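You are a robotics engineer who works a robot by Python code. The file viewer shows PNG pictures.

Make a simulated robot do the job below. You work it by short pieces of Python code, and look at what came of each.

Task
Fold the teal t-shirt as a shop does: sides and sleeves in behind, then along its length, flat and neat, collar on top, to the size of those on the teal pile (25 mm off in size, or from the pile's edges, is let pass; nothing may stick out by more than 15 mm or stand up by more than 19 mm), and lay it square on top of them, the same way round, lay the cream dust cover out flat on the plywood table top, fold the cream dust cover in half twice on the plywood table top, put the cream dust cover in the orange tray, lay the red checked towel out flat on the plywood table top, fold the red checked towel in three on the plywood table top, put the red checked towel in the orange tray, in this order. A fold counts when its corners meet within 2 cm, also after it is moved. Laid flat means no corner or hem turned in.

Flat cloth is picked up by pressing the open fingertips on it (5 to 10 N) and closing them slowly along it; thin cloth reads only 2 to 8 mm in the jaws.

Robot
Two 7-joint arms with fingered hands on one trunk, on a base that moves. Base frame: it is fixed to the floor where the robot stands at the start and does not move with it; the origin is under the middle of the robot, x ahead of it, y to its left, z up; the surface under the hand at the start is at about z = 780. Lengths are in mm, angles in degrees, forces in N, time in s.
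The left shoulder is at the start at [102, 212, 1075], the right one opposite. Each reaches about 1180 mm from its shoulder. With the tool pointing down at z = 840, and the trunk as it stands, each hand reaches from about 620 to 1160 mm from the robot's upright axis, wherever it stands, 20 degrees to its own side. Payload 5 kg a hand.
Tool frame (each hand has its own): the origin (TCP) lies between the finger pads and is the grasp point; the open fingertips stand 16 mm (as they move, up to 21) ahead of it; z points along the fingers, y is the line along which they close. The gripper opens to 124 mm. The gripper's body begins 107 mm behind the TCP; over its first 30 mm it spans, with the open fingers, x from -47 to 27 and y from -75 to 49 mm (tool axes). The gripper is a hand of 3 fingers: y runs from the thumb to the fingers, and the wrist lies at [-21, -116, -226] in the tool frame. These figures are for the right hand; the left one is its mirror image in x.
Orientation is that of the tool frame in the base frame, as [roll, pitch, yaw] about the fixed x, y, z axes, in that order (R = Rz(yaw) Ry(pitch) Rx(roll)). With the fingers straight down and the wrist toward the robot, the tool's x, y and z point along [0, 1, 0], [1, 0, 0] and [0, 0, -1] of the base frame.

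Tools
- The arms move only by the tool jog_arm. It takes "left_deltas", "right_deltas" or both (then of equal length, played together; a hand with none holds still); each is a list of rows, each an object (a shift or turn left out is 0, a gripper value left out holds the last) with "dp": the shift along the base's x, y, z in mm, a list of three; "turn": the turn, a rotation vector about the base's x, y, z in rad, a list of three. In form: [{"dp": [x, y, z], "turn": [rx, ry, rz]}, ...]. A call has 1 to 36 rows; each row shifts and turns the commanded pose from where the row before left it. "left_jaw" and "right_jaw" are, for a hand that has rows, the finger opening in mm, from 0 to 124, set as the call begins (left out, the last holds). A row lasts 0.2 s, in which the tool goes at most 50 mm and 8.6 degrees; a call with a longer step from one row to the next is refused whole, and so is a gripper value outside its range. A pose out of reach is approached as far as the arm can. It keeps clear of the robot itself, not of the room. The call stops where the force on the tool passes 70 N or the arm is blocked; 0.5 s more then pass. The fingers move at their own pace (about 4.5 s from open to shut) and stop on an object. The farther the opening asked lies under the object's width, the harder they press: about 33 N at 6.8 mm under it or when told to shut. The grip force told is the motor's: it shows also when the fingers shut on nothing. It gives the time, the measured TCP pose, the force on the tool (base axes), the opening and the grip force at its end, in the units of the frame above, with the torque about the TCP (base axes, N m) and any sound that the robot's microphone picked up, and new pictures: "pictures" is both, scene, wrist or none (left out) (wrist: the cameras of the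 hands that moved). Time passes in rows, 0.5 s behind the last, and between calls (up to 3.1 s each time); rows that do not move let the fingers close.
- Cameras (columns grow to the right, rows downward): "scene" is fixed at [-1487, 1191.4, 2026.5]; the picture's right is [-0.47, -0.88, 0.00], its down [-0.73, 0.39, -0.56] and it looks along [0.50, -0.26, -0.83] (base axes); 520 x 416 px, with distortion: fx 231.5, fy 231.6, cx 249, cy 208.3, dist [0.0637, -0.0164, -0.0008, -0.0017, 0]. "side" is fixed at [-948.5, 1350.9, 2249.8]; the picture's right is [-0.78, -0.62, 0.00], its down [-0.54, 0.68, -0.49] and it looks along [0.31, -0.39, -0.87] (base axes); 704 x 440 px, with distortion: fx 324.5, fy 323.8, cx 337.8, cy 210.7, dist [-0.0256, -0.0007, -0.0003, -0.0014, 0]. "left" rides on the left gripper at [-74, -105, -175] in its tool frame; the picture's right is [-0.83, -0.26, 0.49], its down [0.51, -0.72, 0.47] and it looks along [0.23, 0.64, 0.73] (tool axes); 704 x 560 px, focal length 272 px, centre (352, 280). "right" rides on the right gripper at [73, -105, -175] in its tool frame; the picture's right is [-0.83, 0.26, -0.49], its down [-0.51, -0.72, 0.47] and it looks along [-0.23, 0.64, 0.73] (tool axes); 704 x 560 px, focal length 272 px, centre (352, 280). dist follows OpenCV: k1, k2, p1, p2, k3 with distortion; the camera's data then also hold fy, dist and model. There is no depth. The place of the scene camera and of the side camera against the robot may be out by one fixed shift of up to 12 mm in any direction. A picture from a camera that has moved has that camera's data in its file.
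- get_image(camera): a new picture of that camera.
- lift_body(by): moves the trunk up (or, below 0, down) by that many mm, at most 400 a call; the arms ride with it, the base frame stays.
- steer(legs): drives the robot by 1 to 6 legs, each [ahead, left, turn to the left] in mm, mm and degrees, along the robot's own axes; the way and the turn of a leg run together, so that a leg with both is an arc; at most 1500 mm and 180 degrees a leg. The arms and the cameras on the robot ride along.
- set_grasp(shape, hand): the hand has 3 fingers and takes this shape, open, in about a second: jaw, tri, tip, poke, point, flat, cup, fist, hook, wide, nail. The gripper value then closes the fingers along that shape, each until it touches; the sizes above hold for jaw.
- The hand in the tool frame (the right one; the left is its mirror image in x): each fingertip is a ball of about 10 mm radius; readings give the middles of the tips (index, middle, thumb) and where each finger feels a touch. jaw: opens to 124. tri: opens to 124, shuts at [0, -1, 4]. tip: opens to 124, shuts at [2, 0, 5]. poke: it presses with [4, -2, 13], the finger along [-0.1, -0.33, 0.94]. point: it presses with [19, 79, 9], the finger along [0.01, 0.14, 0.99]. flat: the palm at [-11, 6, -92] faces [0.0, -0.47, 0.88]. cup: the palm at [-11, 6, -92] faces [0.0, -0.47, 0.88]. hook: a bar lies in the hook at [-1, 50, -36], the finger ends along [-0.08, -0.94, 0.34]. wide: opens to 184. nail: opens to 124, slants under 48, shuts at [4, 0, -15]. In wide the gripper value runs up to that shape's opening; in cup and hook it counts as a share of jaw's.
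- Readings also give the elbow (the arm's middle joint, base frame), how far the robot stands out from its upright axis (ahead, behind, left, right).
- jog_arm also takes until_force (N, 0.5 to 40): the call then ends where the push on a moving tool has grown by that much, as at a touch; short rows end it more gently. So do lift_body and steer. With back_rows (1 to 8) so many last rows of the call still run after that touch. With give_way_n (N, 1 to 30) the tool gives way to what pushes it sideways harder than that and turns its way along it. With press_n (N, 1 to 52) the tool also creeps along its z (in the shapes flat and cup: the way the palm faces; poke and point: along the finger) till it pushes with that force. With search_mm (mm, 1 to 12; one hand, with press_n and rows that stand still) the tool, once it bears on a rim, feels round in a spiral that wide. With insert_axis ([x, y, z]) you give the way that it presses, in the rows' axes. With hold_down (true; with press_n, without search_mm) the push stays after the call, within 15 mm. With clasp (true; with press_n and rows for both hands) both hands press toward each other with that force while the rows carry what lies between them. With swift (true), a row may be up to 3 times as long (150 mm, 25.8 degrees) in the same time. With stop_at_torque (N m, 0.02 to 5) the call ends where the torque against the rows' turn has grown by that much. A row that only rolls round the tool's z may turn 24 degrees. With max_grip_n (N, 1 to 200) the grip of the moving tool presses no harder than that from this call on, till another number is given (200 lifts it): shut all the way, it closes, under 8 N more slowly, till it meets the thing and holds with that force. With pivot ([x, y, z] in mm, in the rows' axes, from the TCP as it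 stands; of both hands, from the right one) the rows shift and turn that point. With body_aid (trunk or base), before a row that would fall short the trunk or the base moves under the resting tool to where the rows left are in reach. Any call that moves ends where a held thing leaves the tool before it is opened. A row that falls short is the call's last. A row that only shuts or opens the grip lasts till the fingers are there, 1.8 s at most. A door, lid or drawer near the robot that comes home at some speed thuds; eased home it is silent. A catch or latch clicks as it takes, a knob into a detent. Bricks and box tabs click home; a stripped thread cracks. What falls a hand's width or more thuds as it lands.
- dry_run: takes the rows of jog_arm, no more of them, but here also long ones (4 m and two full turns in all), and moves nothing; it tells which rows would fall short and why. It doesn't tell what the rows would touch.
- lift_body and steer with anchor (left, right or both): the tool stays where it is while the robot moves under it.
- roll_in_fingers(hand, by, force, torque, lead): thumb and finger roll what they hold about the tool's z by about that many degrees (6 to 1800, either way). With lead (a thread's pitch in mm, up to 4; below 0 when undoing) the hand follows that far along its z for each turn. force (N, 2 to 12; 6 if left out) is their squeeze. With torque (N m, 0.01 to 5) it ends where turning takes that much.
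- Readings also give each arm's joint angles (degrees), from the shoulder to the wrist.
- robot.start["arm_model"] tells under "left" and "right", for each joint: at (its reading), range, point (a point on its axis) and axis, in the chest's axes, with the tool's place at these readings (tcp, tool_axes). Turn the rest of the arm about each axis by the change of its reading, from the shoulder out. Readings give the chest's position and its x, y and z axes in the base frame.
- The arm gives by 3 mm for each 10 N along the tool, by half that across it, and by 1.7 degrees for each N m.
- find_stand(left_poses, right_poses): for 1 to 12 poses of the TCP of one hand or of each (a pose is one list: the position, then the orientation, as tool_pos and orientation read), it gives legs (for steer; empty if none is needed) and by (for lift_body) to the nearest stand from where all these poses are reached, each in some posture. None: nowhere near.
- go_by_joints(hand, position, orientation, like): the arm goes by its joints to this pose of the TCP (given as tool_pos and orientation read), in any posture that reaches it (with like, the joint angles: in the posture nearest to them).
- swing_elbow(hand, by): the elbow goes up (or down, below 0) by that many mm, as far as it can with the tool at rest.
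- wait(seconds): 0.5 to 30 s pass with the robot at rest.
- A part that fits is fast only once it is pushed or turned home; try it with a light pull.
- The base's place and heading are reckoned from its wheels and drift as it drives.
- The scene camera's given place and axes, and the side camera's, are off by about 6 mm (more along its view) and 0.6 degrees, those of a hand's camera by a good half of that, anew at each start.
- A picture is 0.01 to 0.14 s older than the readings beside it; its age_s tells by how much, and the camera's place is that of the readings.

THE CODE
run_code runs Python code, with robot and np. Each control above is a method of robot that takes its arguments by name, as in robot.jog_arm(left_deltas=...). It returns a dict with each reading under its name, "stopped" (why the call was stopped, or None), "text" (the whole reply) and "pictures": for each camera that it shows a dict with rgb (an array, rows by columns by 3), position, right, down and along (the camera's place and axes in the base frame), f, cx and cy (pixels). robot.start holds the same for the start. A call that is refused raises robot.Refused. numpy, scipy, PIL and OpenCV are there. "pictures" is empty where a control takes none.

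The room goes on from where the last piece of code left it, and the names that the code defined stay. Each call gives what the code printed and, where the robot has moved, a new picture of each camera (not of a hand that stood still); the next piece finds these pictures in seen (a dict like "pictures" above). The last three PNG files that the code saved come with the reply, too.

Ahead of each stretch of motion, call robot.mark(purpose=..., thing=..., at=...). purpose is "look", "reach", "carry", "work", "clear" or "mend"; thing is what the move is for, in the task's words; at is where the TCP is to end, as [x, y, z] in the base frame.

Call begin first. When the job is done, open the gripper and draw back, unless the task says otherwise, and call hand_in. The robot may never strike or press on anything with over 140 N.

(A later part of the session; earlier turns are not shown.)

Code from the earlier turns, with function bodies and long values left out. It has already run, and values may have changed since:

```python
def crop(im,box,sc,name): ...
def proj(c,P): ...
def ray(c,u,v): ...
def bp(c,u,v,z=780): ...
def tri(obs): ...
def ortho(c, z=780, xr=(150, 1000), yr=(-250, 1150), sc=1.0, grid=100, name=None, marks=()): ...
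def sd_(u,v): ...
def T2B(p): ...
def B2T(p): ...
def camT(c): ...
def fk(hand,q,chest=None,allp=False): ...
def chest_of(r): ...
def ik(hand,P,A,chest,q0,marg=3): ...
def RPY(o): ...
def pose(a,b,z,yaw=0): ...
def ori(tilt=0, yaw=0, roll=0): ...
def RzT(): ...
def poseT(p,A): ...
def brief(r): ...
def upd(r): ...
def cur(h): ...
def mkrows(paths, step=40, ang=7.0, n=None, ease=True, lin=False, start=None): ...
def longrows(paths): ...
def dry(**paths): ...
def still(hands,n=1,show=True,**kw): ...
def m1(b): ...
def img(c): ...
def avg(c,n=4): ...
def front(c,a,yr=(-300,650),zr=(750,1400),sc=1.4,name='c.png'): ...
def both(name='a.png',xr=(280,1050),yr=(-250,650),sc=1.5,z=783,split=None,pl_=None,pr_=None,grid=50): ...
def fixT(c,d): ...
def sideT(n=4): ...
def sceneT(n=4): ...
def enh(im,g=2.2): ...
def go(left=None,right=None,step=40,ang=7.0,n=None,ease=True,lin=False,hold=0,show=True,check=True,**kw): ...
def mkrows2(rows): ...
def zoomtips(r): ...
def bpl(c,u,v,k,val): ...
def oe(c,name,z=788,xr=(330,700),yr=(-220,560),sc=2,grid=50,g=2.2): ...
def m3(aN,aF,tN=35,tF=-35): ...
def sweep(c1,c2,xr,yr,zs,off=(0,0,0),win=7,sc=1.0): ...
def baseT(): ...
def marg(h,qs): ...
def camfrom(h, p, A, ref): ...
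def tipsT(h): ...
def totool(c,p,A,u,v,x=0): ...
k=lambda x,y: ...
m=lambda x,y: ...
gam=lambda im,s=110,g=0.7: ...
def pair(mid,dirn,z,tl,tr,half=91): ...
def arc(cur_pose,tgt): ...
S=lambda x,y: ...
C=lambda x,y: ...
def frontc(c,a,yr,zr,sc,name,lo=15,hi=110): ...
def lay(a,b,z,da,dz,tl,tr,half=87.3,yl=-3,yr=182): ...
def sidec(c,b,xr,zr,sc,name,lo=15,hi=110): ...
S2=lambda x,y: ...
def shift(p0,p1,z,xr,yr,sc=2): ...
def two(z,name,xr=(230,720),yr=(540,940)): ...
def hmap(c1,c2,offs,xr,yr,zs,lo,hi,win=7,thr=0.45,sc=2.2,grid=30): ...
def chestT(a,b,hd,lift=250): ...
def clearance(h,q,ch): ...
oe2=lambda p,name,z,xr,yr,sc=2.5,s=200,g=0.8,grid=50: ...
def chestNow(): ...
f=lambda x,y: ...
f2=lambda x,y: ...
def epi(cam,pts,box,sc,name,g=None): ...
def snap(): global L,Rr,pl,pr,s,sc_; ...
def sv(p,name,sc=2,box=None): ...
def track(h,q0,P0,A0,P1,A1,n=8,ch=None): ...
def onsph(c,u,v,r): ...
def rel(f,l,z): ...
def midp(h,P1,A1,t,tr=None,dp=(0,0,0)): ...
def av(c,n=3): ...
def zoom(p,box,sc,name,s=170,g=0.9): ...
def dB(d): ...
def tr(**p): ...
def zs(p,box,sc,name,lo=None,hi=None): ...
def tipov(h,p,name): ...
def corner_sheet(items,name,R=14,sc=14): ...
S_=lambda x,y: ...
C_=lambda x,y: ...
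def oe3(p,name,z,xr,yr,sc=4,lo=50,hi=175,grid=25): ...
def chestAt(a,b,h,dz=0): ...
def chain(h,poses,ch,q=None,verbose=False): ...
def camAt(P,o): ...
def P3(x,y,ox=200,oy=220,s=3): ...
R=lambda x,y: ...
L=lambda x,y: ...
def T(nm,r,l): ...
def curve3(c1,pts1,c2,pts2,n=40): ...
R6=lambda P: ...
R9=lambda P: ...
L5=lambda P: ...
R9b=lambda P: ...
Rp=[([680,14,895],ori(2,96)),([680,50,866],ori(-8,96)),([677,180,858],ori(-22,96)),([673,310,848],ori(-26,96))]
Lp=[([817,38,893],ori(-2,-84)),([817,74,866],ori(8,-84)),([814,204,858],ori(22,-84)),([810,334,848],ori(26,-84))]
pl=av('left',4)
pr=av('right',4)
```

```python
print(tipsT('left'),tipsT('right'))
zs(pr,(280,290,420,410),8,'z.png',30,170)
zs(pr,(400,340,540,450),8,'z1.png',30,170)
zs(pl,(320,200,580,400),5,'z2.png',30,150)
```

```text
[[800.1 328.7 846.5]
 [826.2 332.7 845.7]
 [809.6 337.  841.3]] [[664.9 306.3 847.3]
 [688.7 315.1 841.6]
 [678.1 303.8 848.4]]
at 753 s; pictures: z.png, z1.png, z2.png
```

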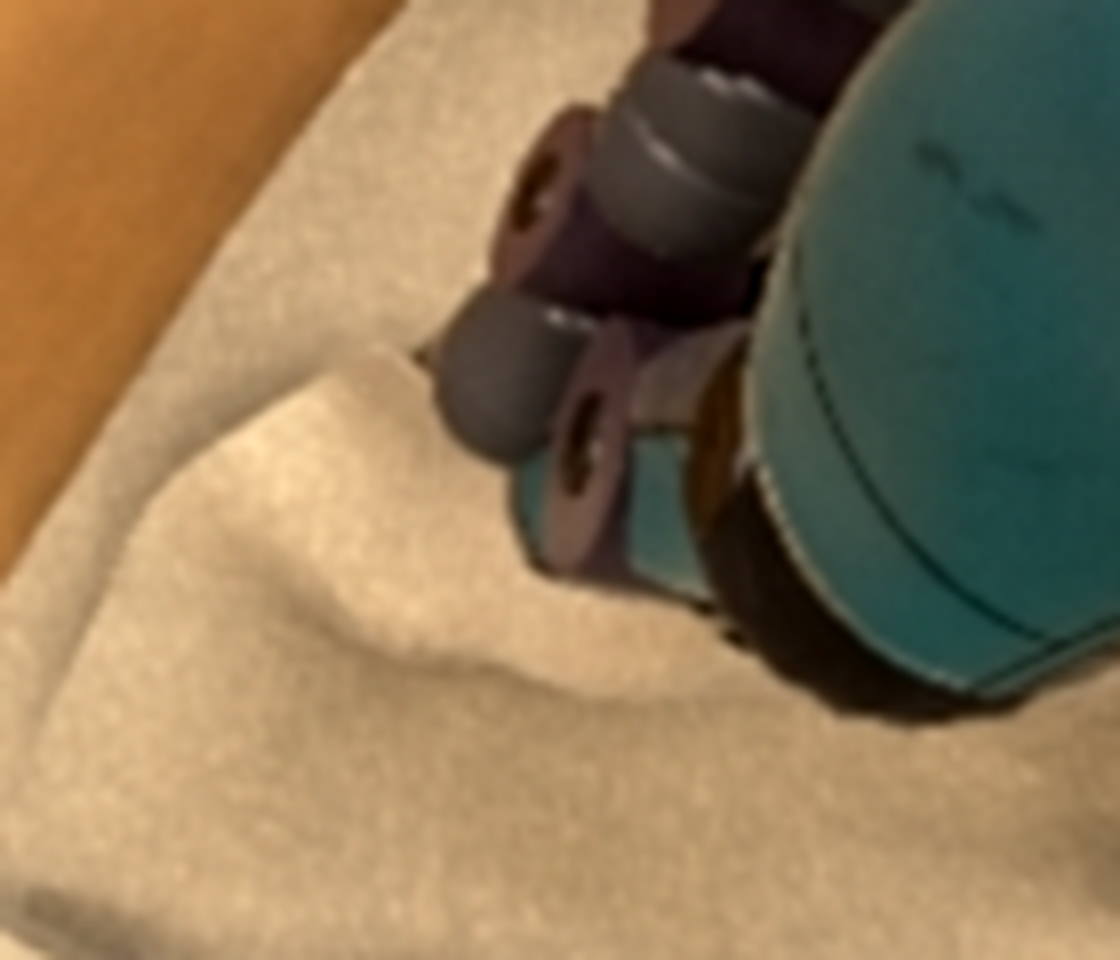

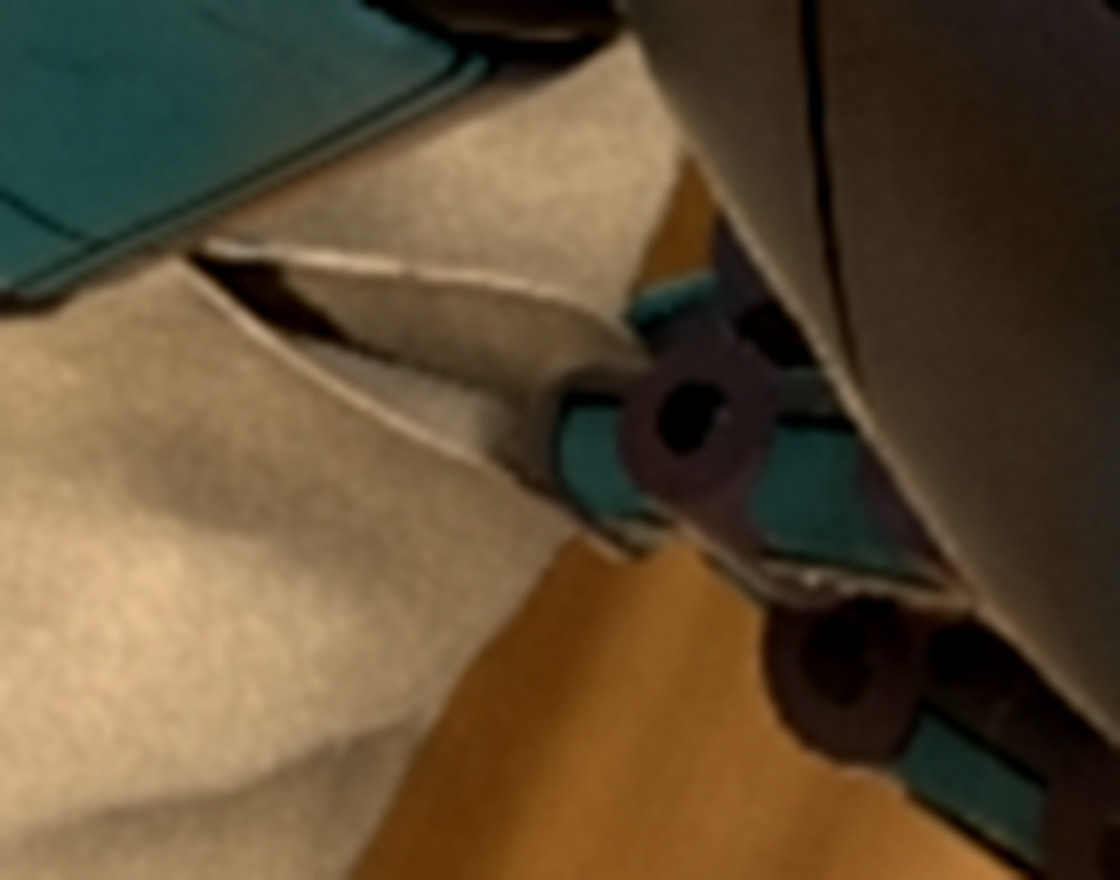

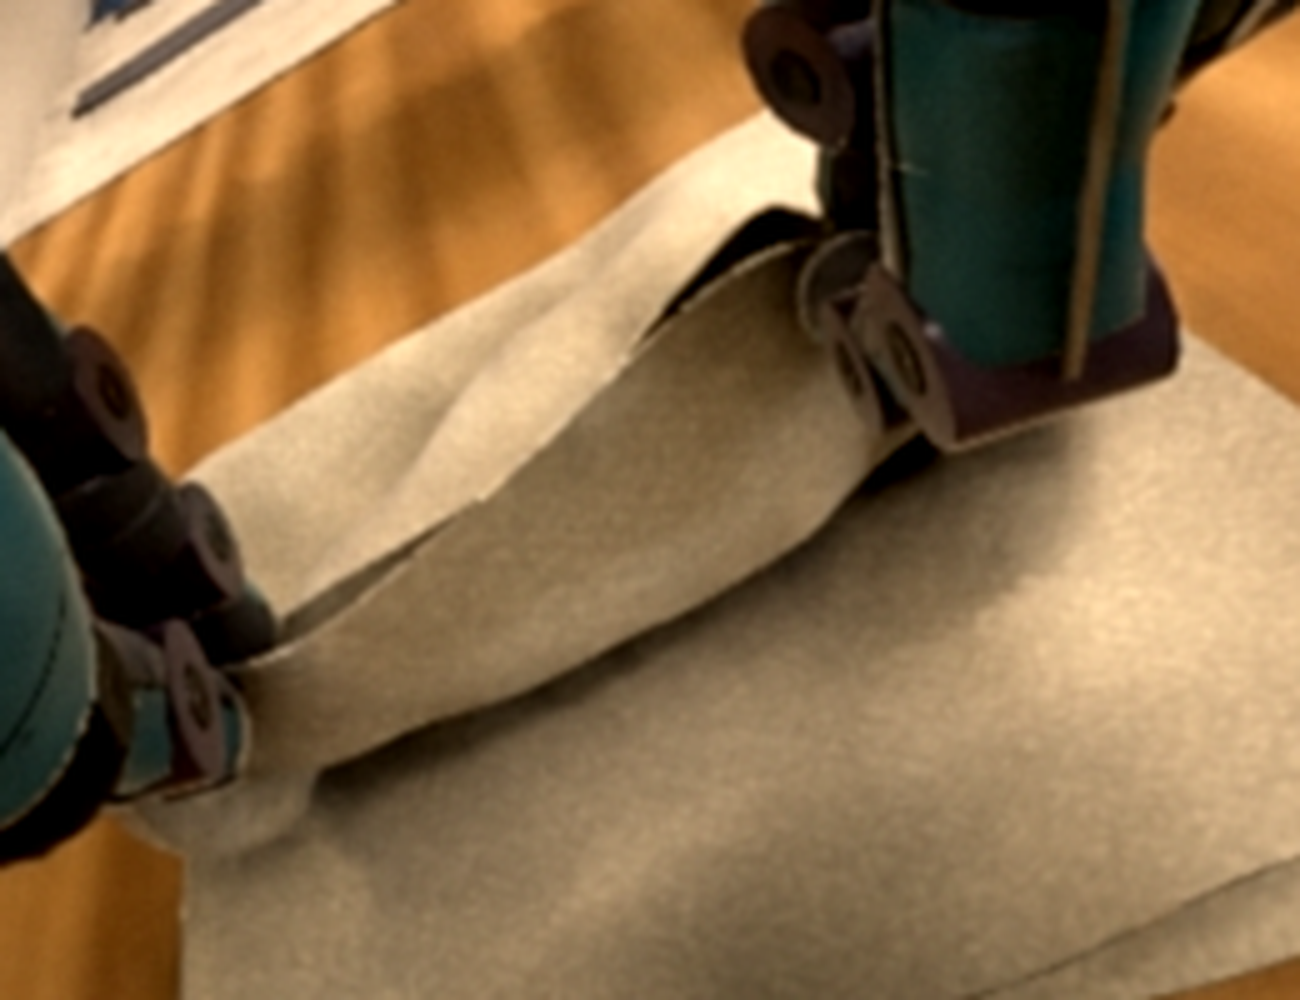

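```python
robot.mark(purpose='work',thing='cream dust cover',at=list(T2B([670,372,812])))
go(right=[([671,350,828],ori(-28,96)),([670,371,813],ori(-30,96))],left=[([808,368,828],ori(28,-84)),([808,387,814],ori(28,-84))],step=10)
pl=av('left',4); pr=av('right',4)
cr=camT(pr); cl=camT(pl)
oe3(pr,'o1.png',788,(600,900),(130,430),sc=3,lo=50,hi=175)
sv(pl,'l.png',3,(280,180,680,480)); zs(pr,(260,270,420,420),7,'z.png',30,170)
```

```text
stopped: None | t 755.7
left T [808.6 386.4 814.7] ori [152.1, -0.4, 12.3] F [0.7, 0.6, 0.1] open 0.0 grip 33.0 q [78.8, 45.0, -61.7, 64.2, 134.0, -66.7, -91.3] elb [ 381.  673. 1053.]
right T [669.8 370.4 813.2] ori [-149.8, 0.4, -167.9] F [0.1, -1.8, -0.9] open 0.0 grip 32.3 q [106.5, -0.8, -101.6, 74.2, 85.9, -70.0, -19.6] elb [ 555.  -24. 1172.]
at 756 s; pictures: scene, right, left, side, o1.png, l.png, z.png
```

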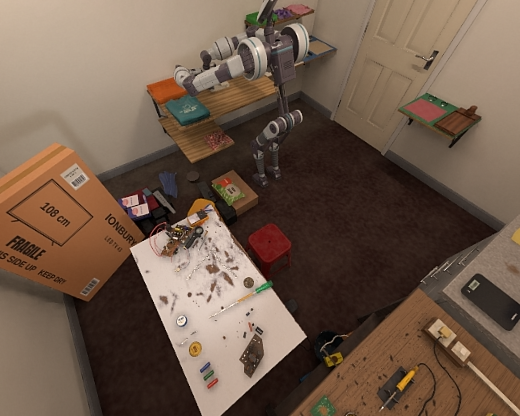

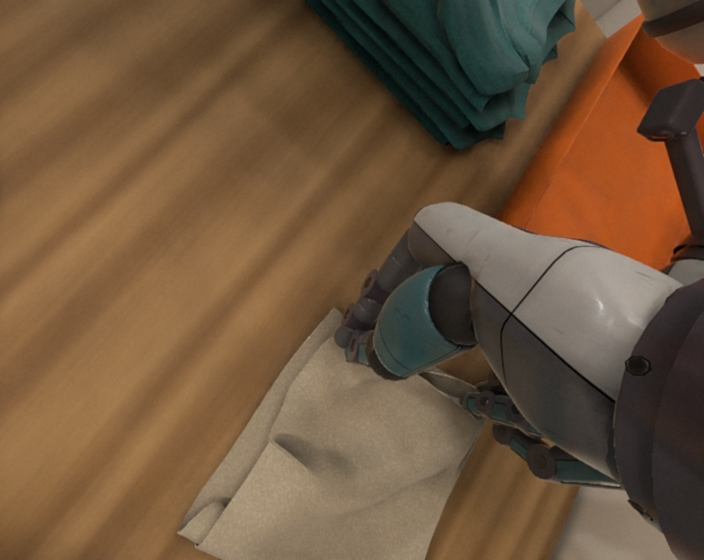

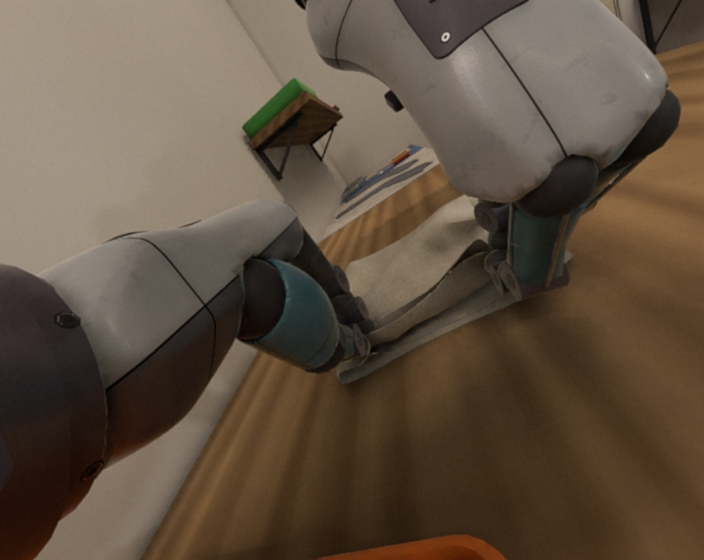

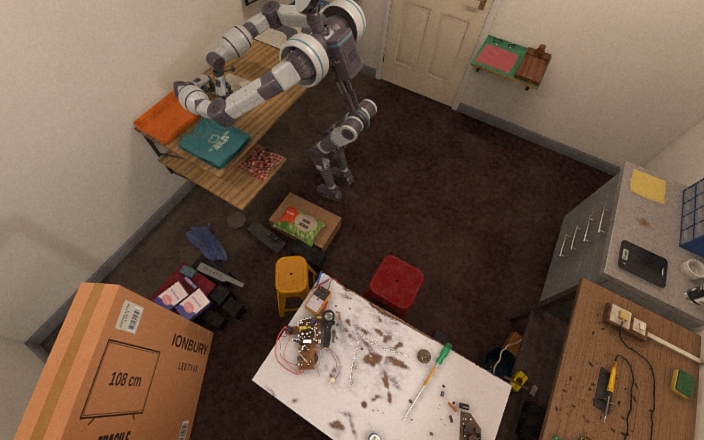

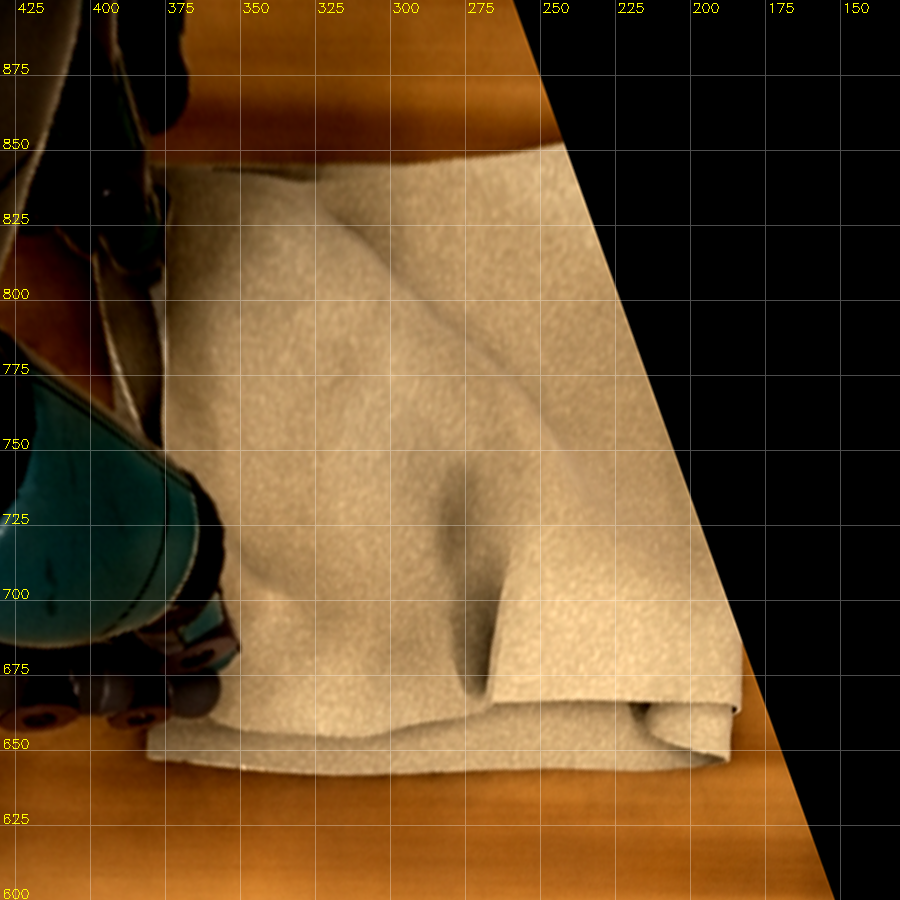

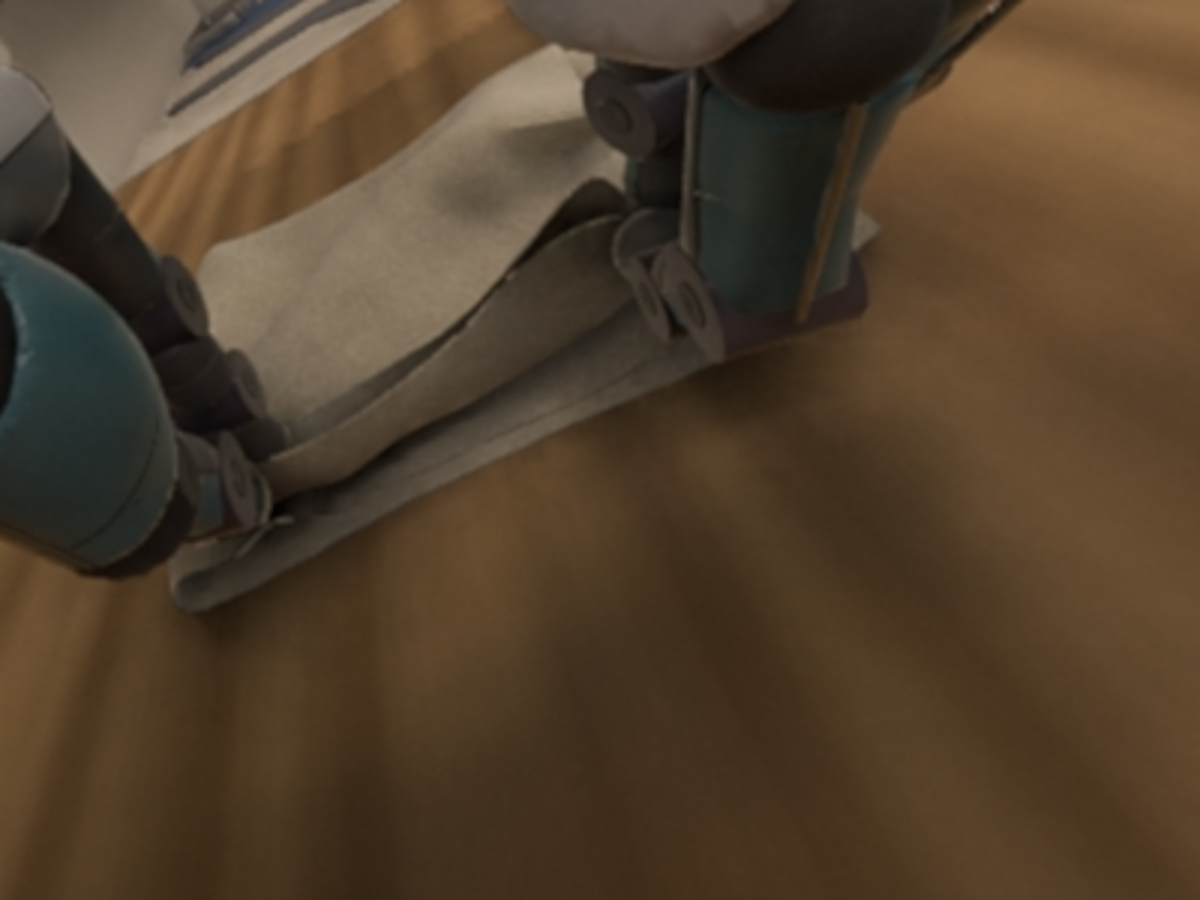

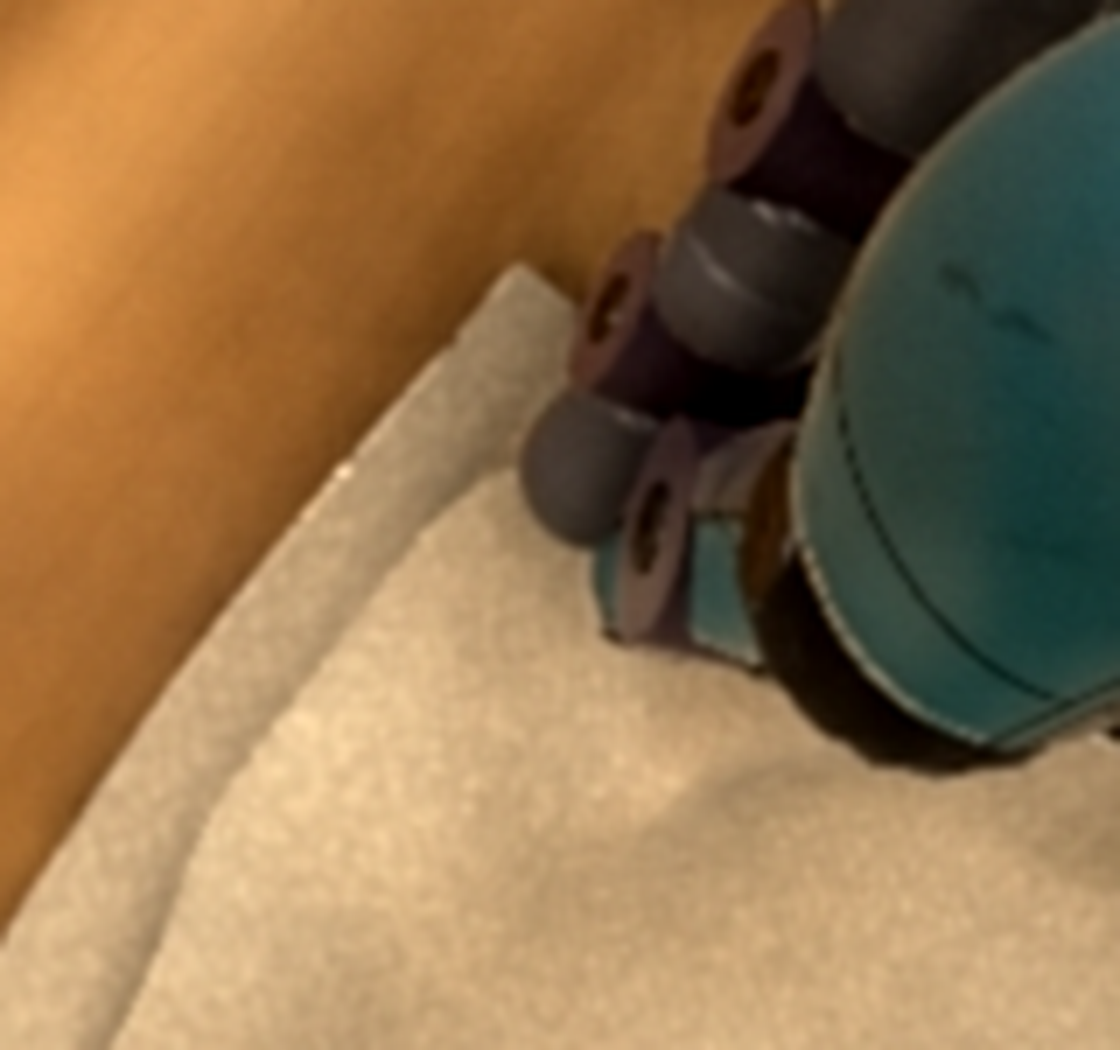

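```python
go(right=[([671,372,812],ori(-30,96))],left=[([809,388,812],ori(28,-84))],n=2,show=False)
robot.mark(purpose='clear',thing='cream dust cover',at=list(T2B([812,412,870])))
go(left=[([809,389,815],ori(28,-84))],n=4,left_jaw=24)
go(left=[([812,412,865],ori(20,-84))],right=[([664,374,811],ori(-30,96))],step=14)
pl=av('left',4); pr=av('right',4)
cr=camT(pr); cl=camT(pl)
oe3(pr,'o1.png',790,(600,900),(130,430),sc=3,lo=50,hi=175)
oe3(pl,'o2.png',790,(600,900),(130,430),sc=3,lo=40,hi=160)
sv(pl,'l.png',3,(280,150,680,450))
```

```text
stopped: None | t 757.8
left T [809.1 389.4 814.4] ori [152.1, 0.0, 12.3] F [0.2, 0.2, 0.4] open 25.5 grip 0.0 q [79.7, 45.2, -63.2, 63.7, 135.2, -66.8, -91.7] elb [ 383.  674. 1057.]
right T [671.5 371.3 811.6] ori [-149.9, -0.4, -167.6] F [0.4, -1.7, -0.9] open 0.0 grip 33.0 q [106.2, -1.1, -101.2, 73.1, 86.8, -70.4, -20.9] elb [ 554.  -21. 1169.]
stopped: None | t 759.4
left T [812.1 411.7 865.1] ori [159.9, 0.2, 12.4] F [0.8, 0.5, 0.0] open 24.6 grip 0.0 q [85.3, 48.5, -65.4, 68.9, 128.1, -67.4, -82.3] elb [ 385.  694. 1096.]
right T [663.7 374.3 811.5] ori [-150.3, -0.1, -167.7] F [0.3, -1.6, -0.6] open 0.0 grip 32.9 q [106.1, -0.9, -101.2, 74.5, 86.0, -70.0, -19.6] elb [ 555.  -23. 1169.]
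at 759 s; pictures: scene, right, left, side, o1.png, o2.png, l.png
```

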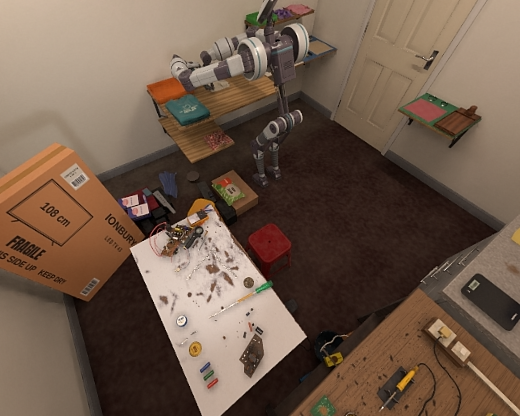

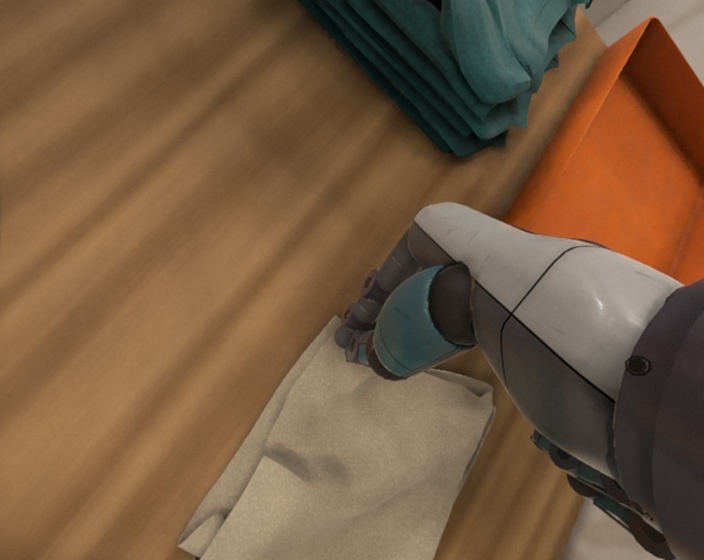

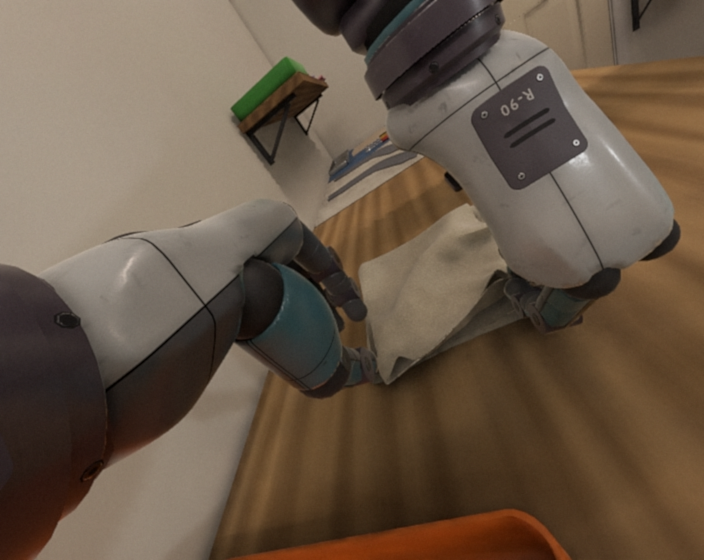

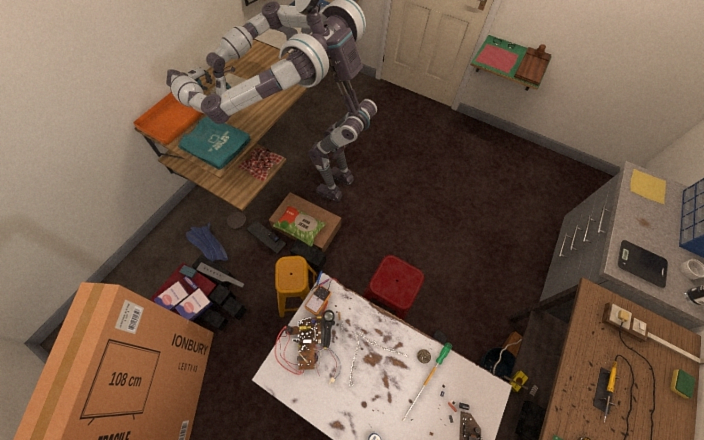

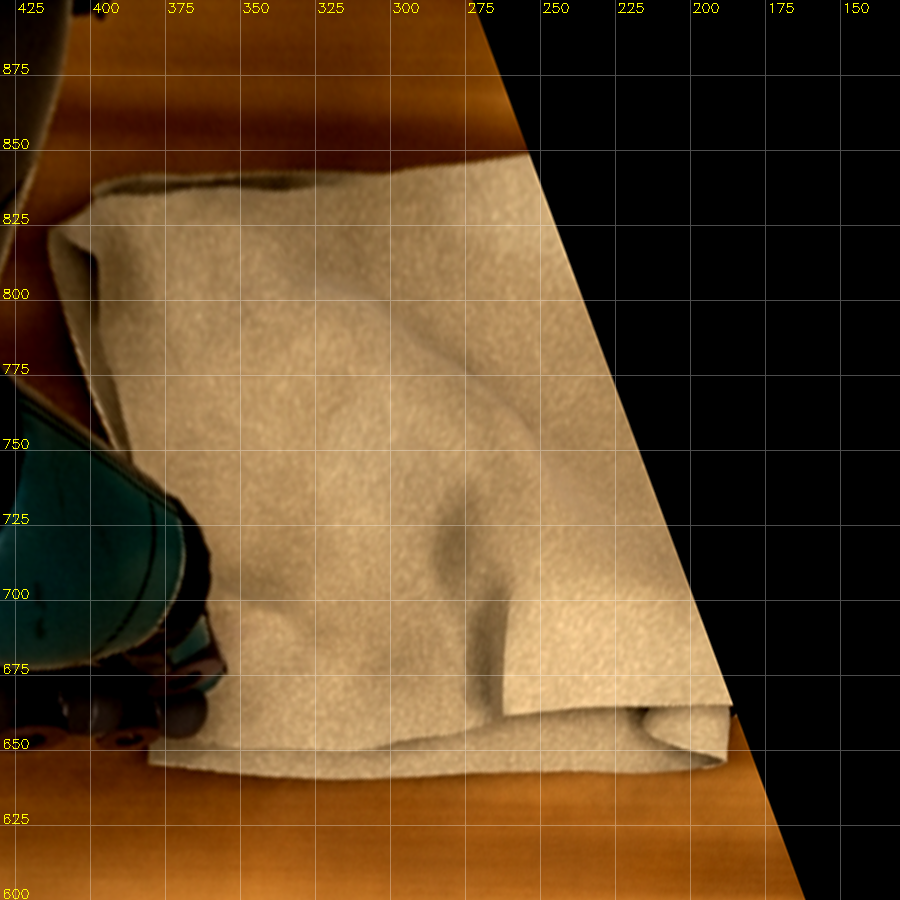

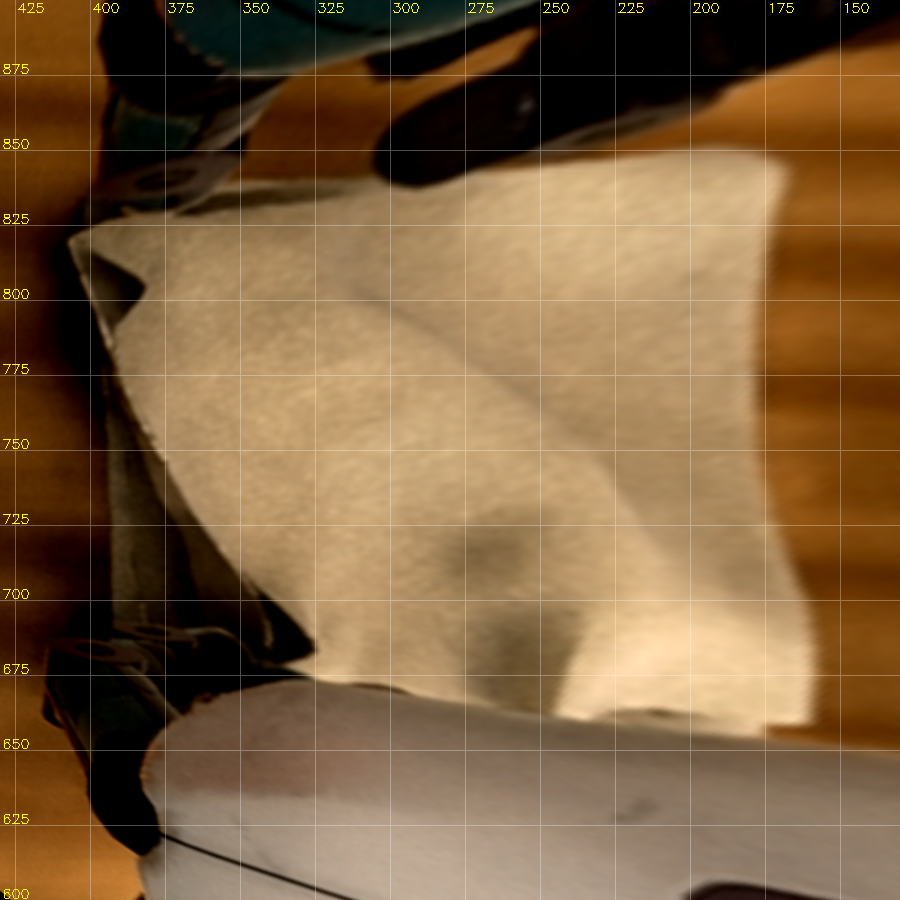

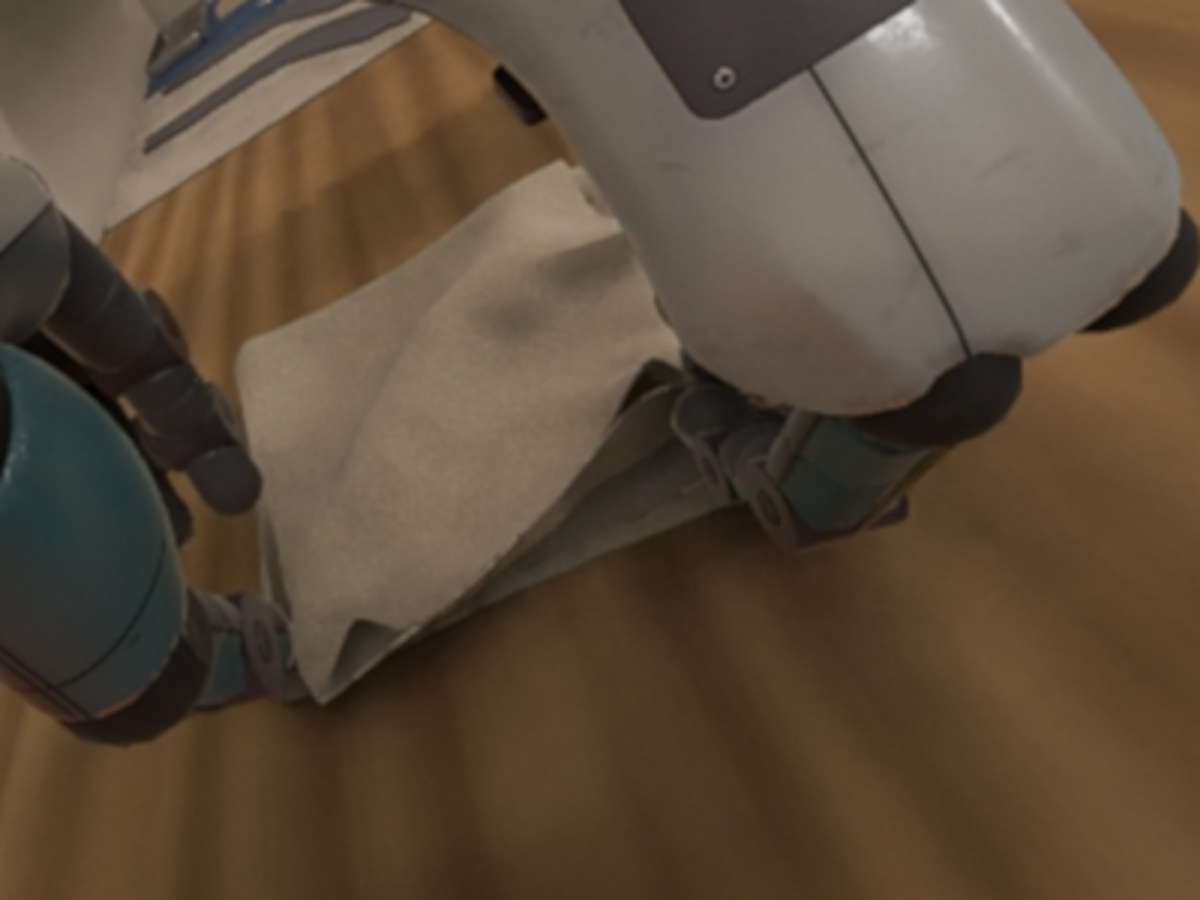

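```python
go(right=[([665,367,811],ori(-30,96))],n=2,show=False)
robot.mark(purpose='clear',thing='cream dust cover',at=list(T2B([660,375,880])))
go(right=[([665,369,815],ori(-30,96))],n=4,right_jaw=24)
go(right=[([664,385,850],ori(-24,96)),([655,370,890],ori(-12,90))],step=16)
pl=av('left',4); pr=av('right',4)
cr=camT(pr); cl=camT(pl)
oe3(pr,'o1.png',790,(600,900),(130,430),sc=3,lo=50,hi=175)
oe3(pl,'o2.png',790,(600,900),(130,430),sc=3,lo=40,hi=160)
sv(pl,'l.png',3,(280,150,680,450))
```

```text
stopped: None | t 761.4
left T [812.2 411.3 864.9] ori [159.9, 0.2, 12.4] F [0.6, 0.4, 0.0] open 24.6 grip 0.1 q [85.3, 48.5, -65.3, 68.8, 128.2, -67.4, -82.3] elb [ 385.  694. 1096.]
right T [664.7 368.6 814.8] ori [-149.6, 0.0, -167.6] F [0.5, -1.5, -0.7] open 24.0 grip 0.0 q [106.4, -0.5, -101.1, 75.0, 85.9, -70.8, -19.4] elb [ 556.  -26. 1171.]
stopped: None | t 763.3
left T [812.5 411.4 865.4] ori [159.8, 0.2, 12.4] F [0.3, 0.6, 0.3] open 24.6 grip 0.1 q [85.3, 48.4, -65.3, 68.8, 128.2, -67.5, -82.4] elb [ 385.  694. 1096.]
right T [655.1 370.4 890.9] ori [-168.1, -0.1, -173.9] F [0.2, -0.8, 0.1] open 24.3 grip 0.0 q [106.8, 10.8, -93.2, 88.7, 86.7, -60.3, -12.7] elb [ 555. -120. 1180.]
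at 763 s; pictures: scene, right, side, o1.png, o2.png, l.png
```

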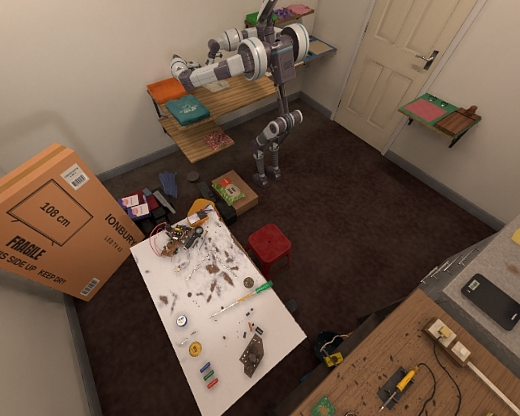

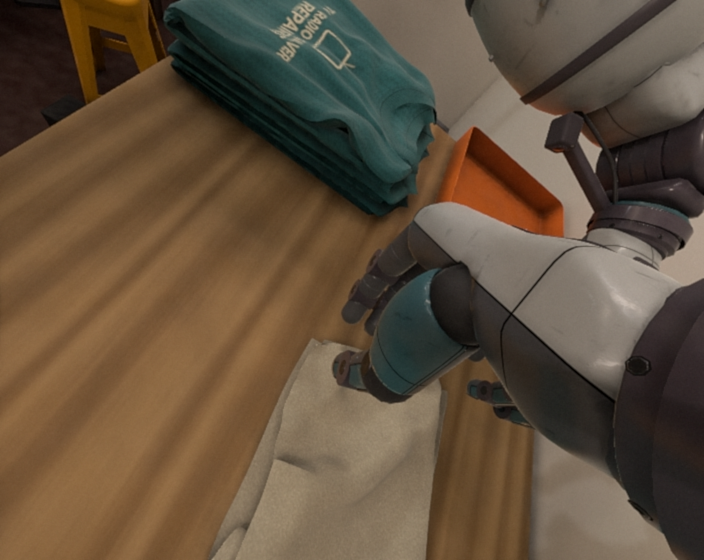

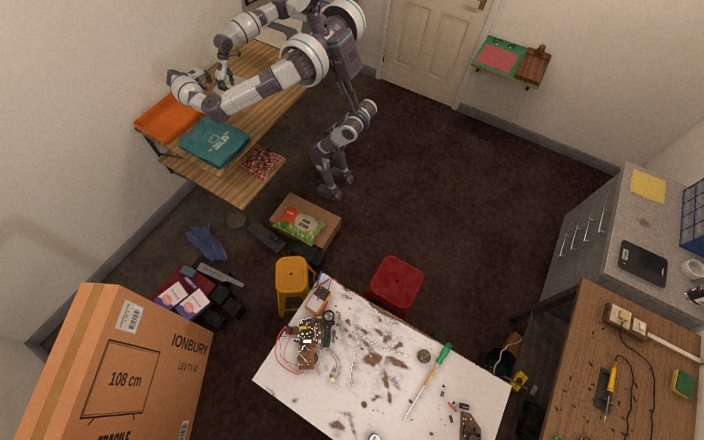

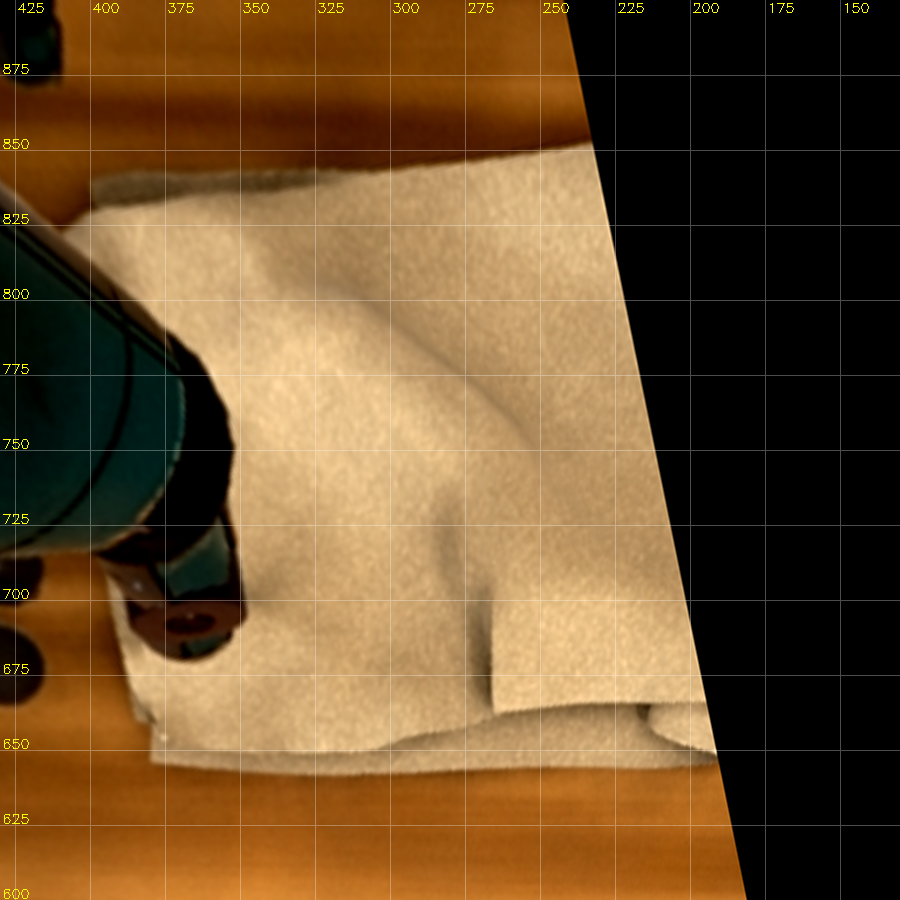

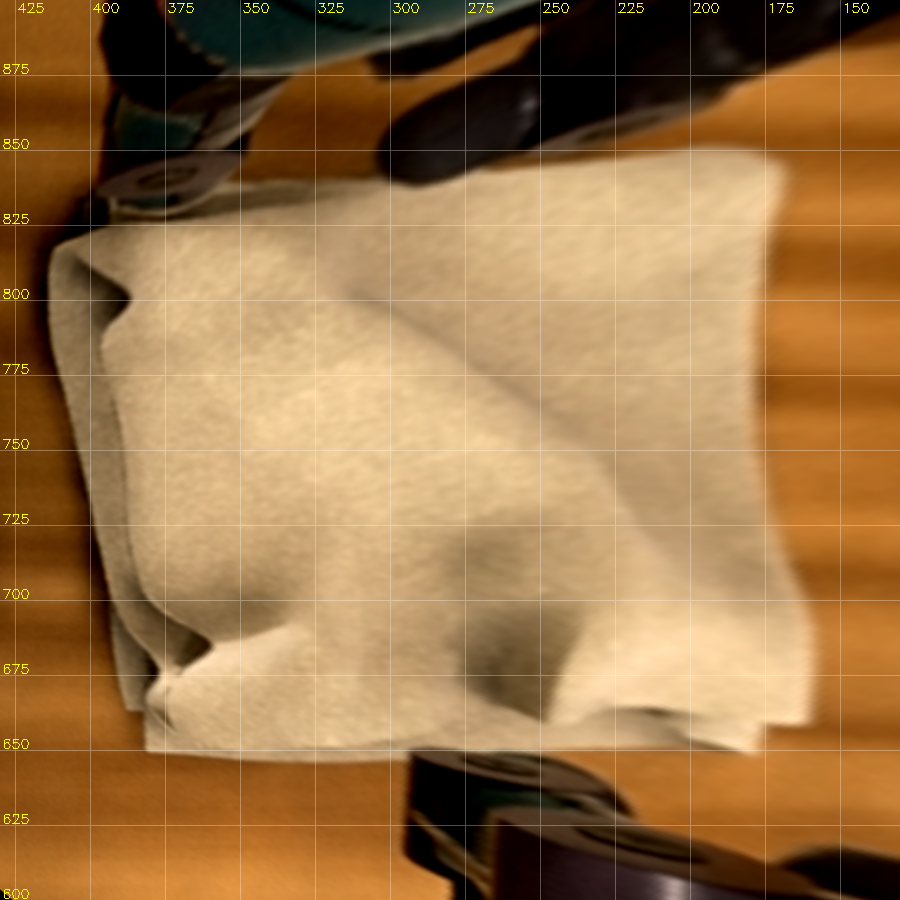

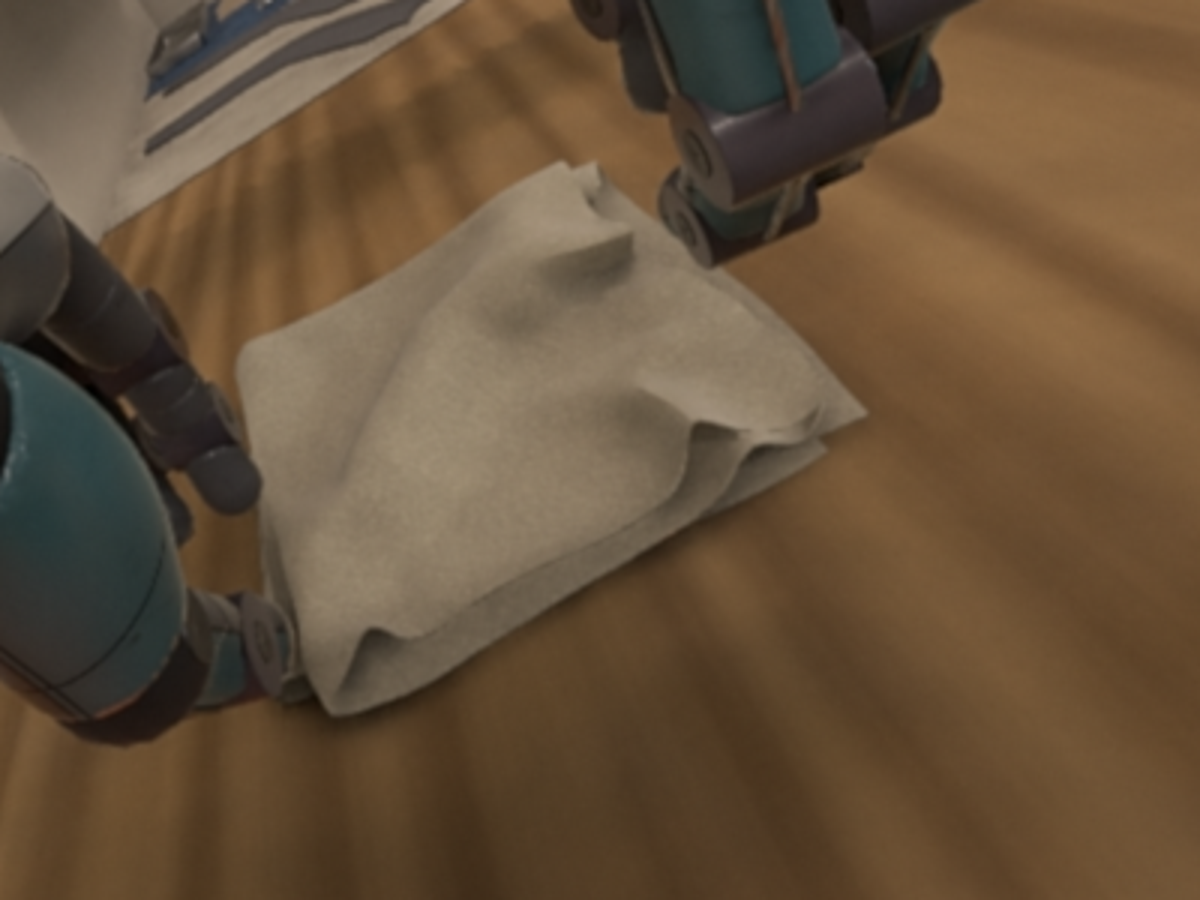

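```python
robot.mark(purpose='work',thing='cream dust cover',at=list(T2B([820,369,803])))
go(right=[([672,318,835],ori(-3,90)),([672,312,806],ori(0,90))],left=[([806,382,840],ori(6,-84)),([806,375,808],ori(0,-84))],step=16,right_jaw=30)
still(['right'],4,press_n=5,right_jaw=30,hold_down=True)
still(['left'],4,press_n=2,left_jaw=24)
pl=av('left',3); pr=av('right',3)
oe3(pr,'o1.png',790,(600,900),(130,430),sc=3,lo=50,hi=175)
oe3(pl,'o2.png',790,(600,900),(130,430),sc=3,lo=40,hi=160)
```

```text
stopped: None | t 765.6
left T [806.3 374.9 808.3] ori [-179.9, 0.0, 12.1] F [0.8, 0.9, 0.8] open 24.6 grip 0.2 q [92.1, 44.9, -78.3, 74.3, 109.4, -62.1, -66.8] elb [ 419.  670. 1116.]
right T [672.5 311.9 804.8] ori [-179.9, 0.1, -173.6] F [0.4, -0.2, 0.5] open 28.8 grip 0.1 q [96.7, 21.0, -91.6, 90.3, 87.3, -47.5, -26.1] elb [ 519. -204. 1104.]
stopped: None | t 766.8
left T [805.8 374.9 807.7] ori [-179.9, 0.0, 12.1] F [0.5, 0.9, 0.4] open 24.6 grip 0.0 q [92.0, 44.9, -78.2, 74.3, 109.4, -62.0, -66.9] elb [ 419.  670. 1116.]
right T [672.6 312.3 800.8] ori [-180.0, 0.1, -173.7] F [0.4, -0.2, 4.4] open 28.8 grip 0.1 q [96.3, 21.0, -91.6, 90.0, 87.3, -47.3, -26.4] elb [ 518. -203. 1101.]
stopped: None | t 768.0
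left T [805.5 375.4 805.3] ori [-179.9, 0.0, 12.1] F [0.5, 0.5, 1.1] open 24.6 grip 0.0 q [91.8, 44.9, -78.2, 74.2, 109.4, -62.0, -67.1] elb [ 418.  670. 1114.]
right T [672.7 312.5 800.4] ori [179.8, 0.1, -173.7] F [0.6, -0.7, 4.7] open 30.3 grip 0.0 q [96.2, 21.0, -91.5, 90.0, 87.3, -47.2, -26.5] elb [ 518. -203. 1101.]
at 768 s; pictures: scene, right, left, side, o1.png, o2.png
```

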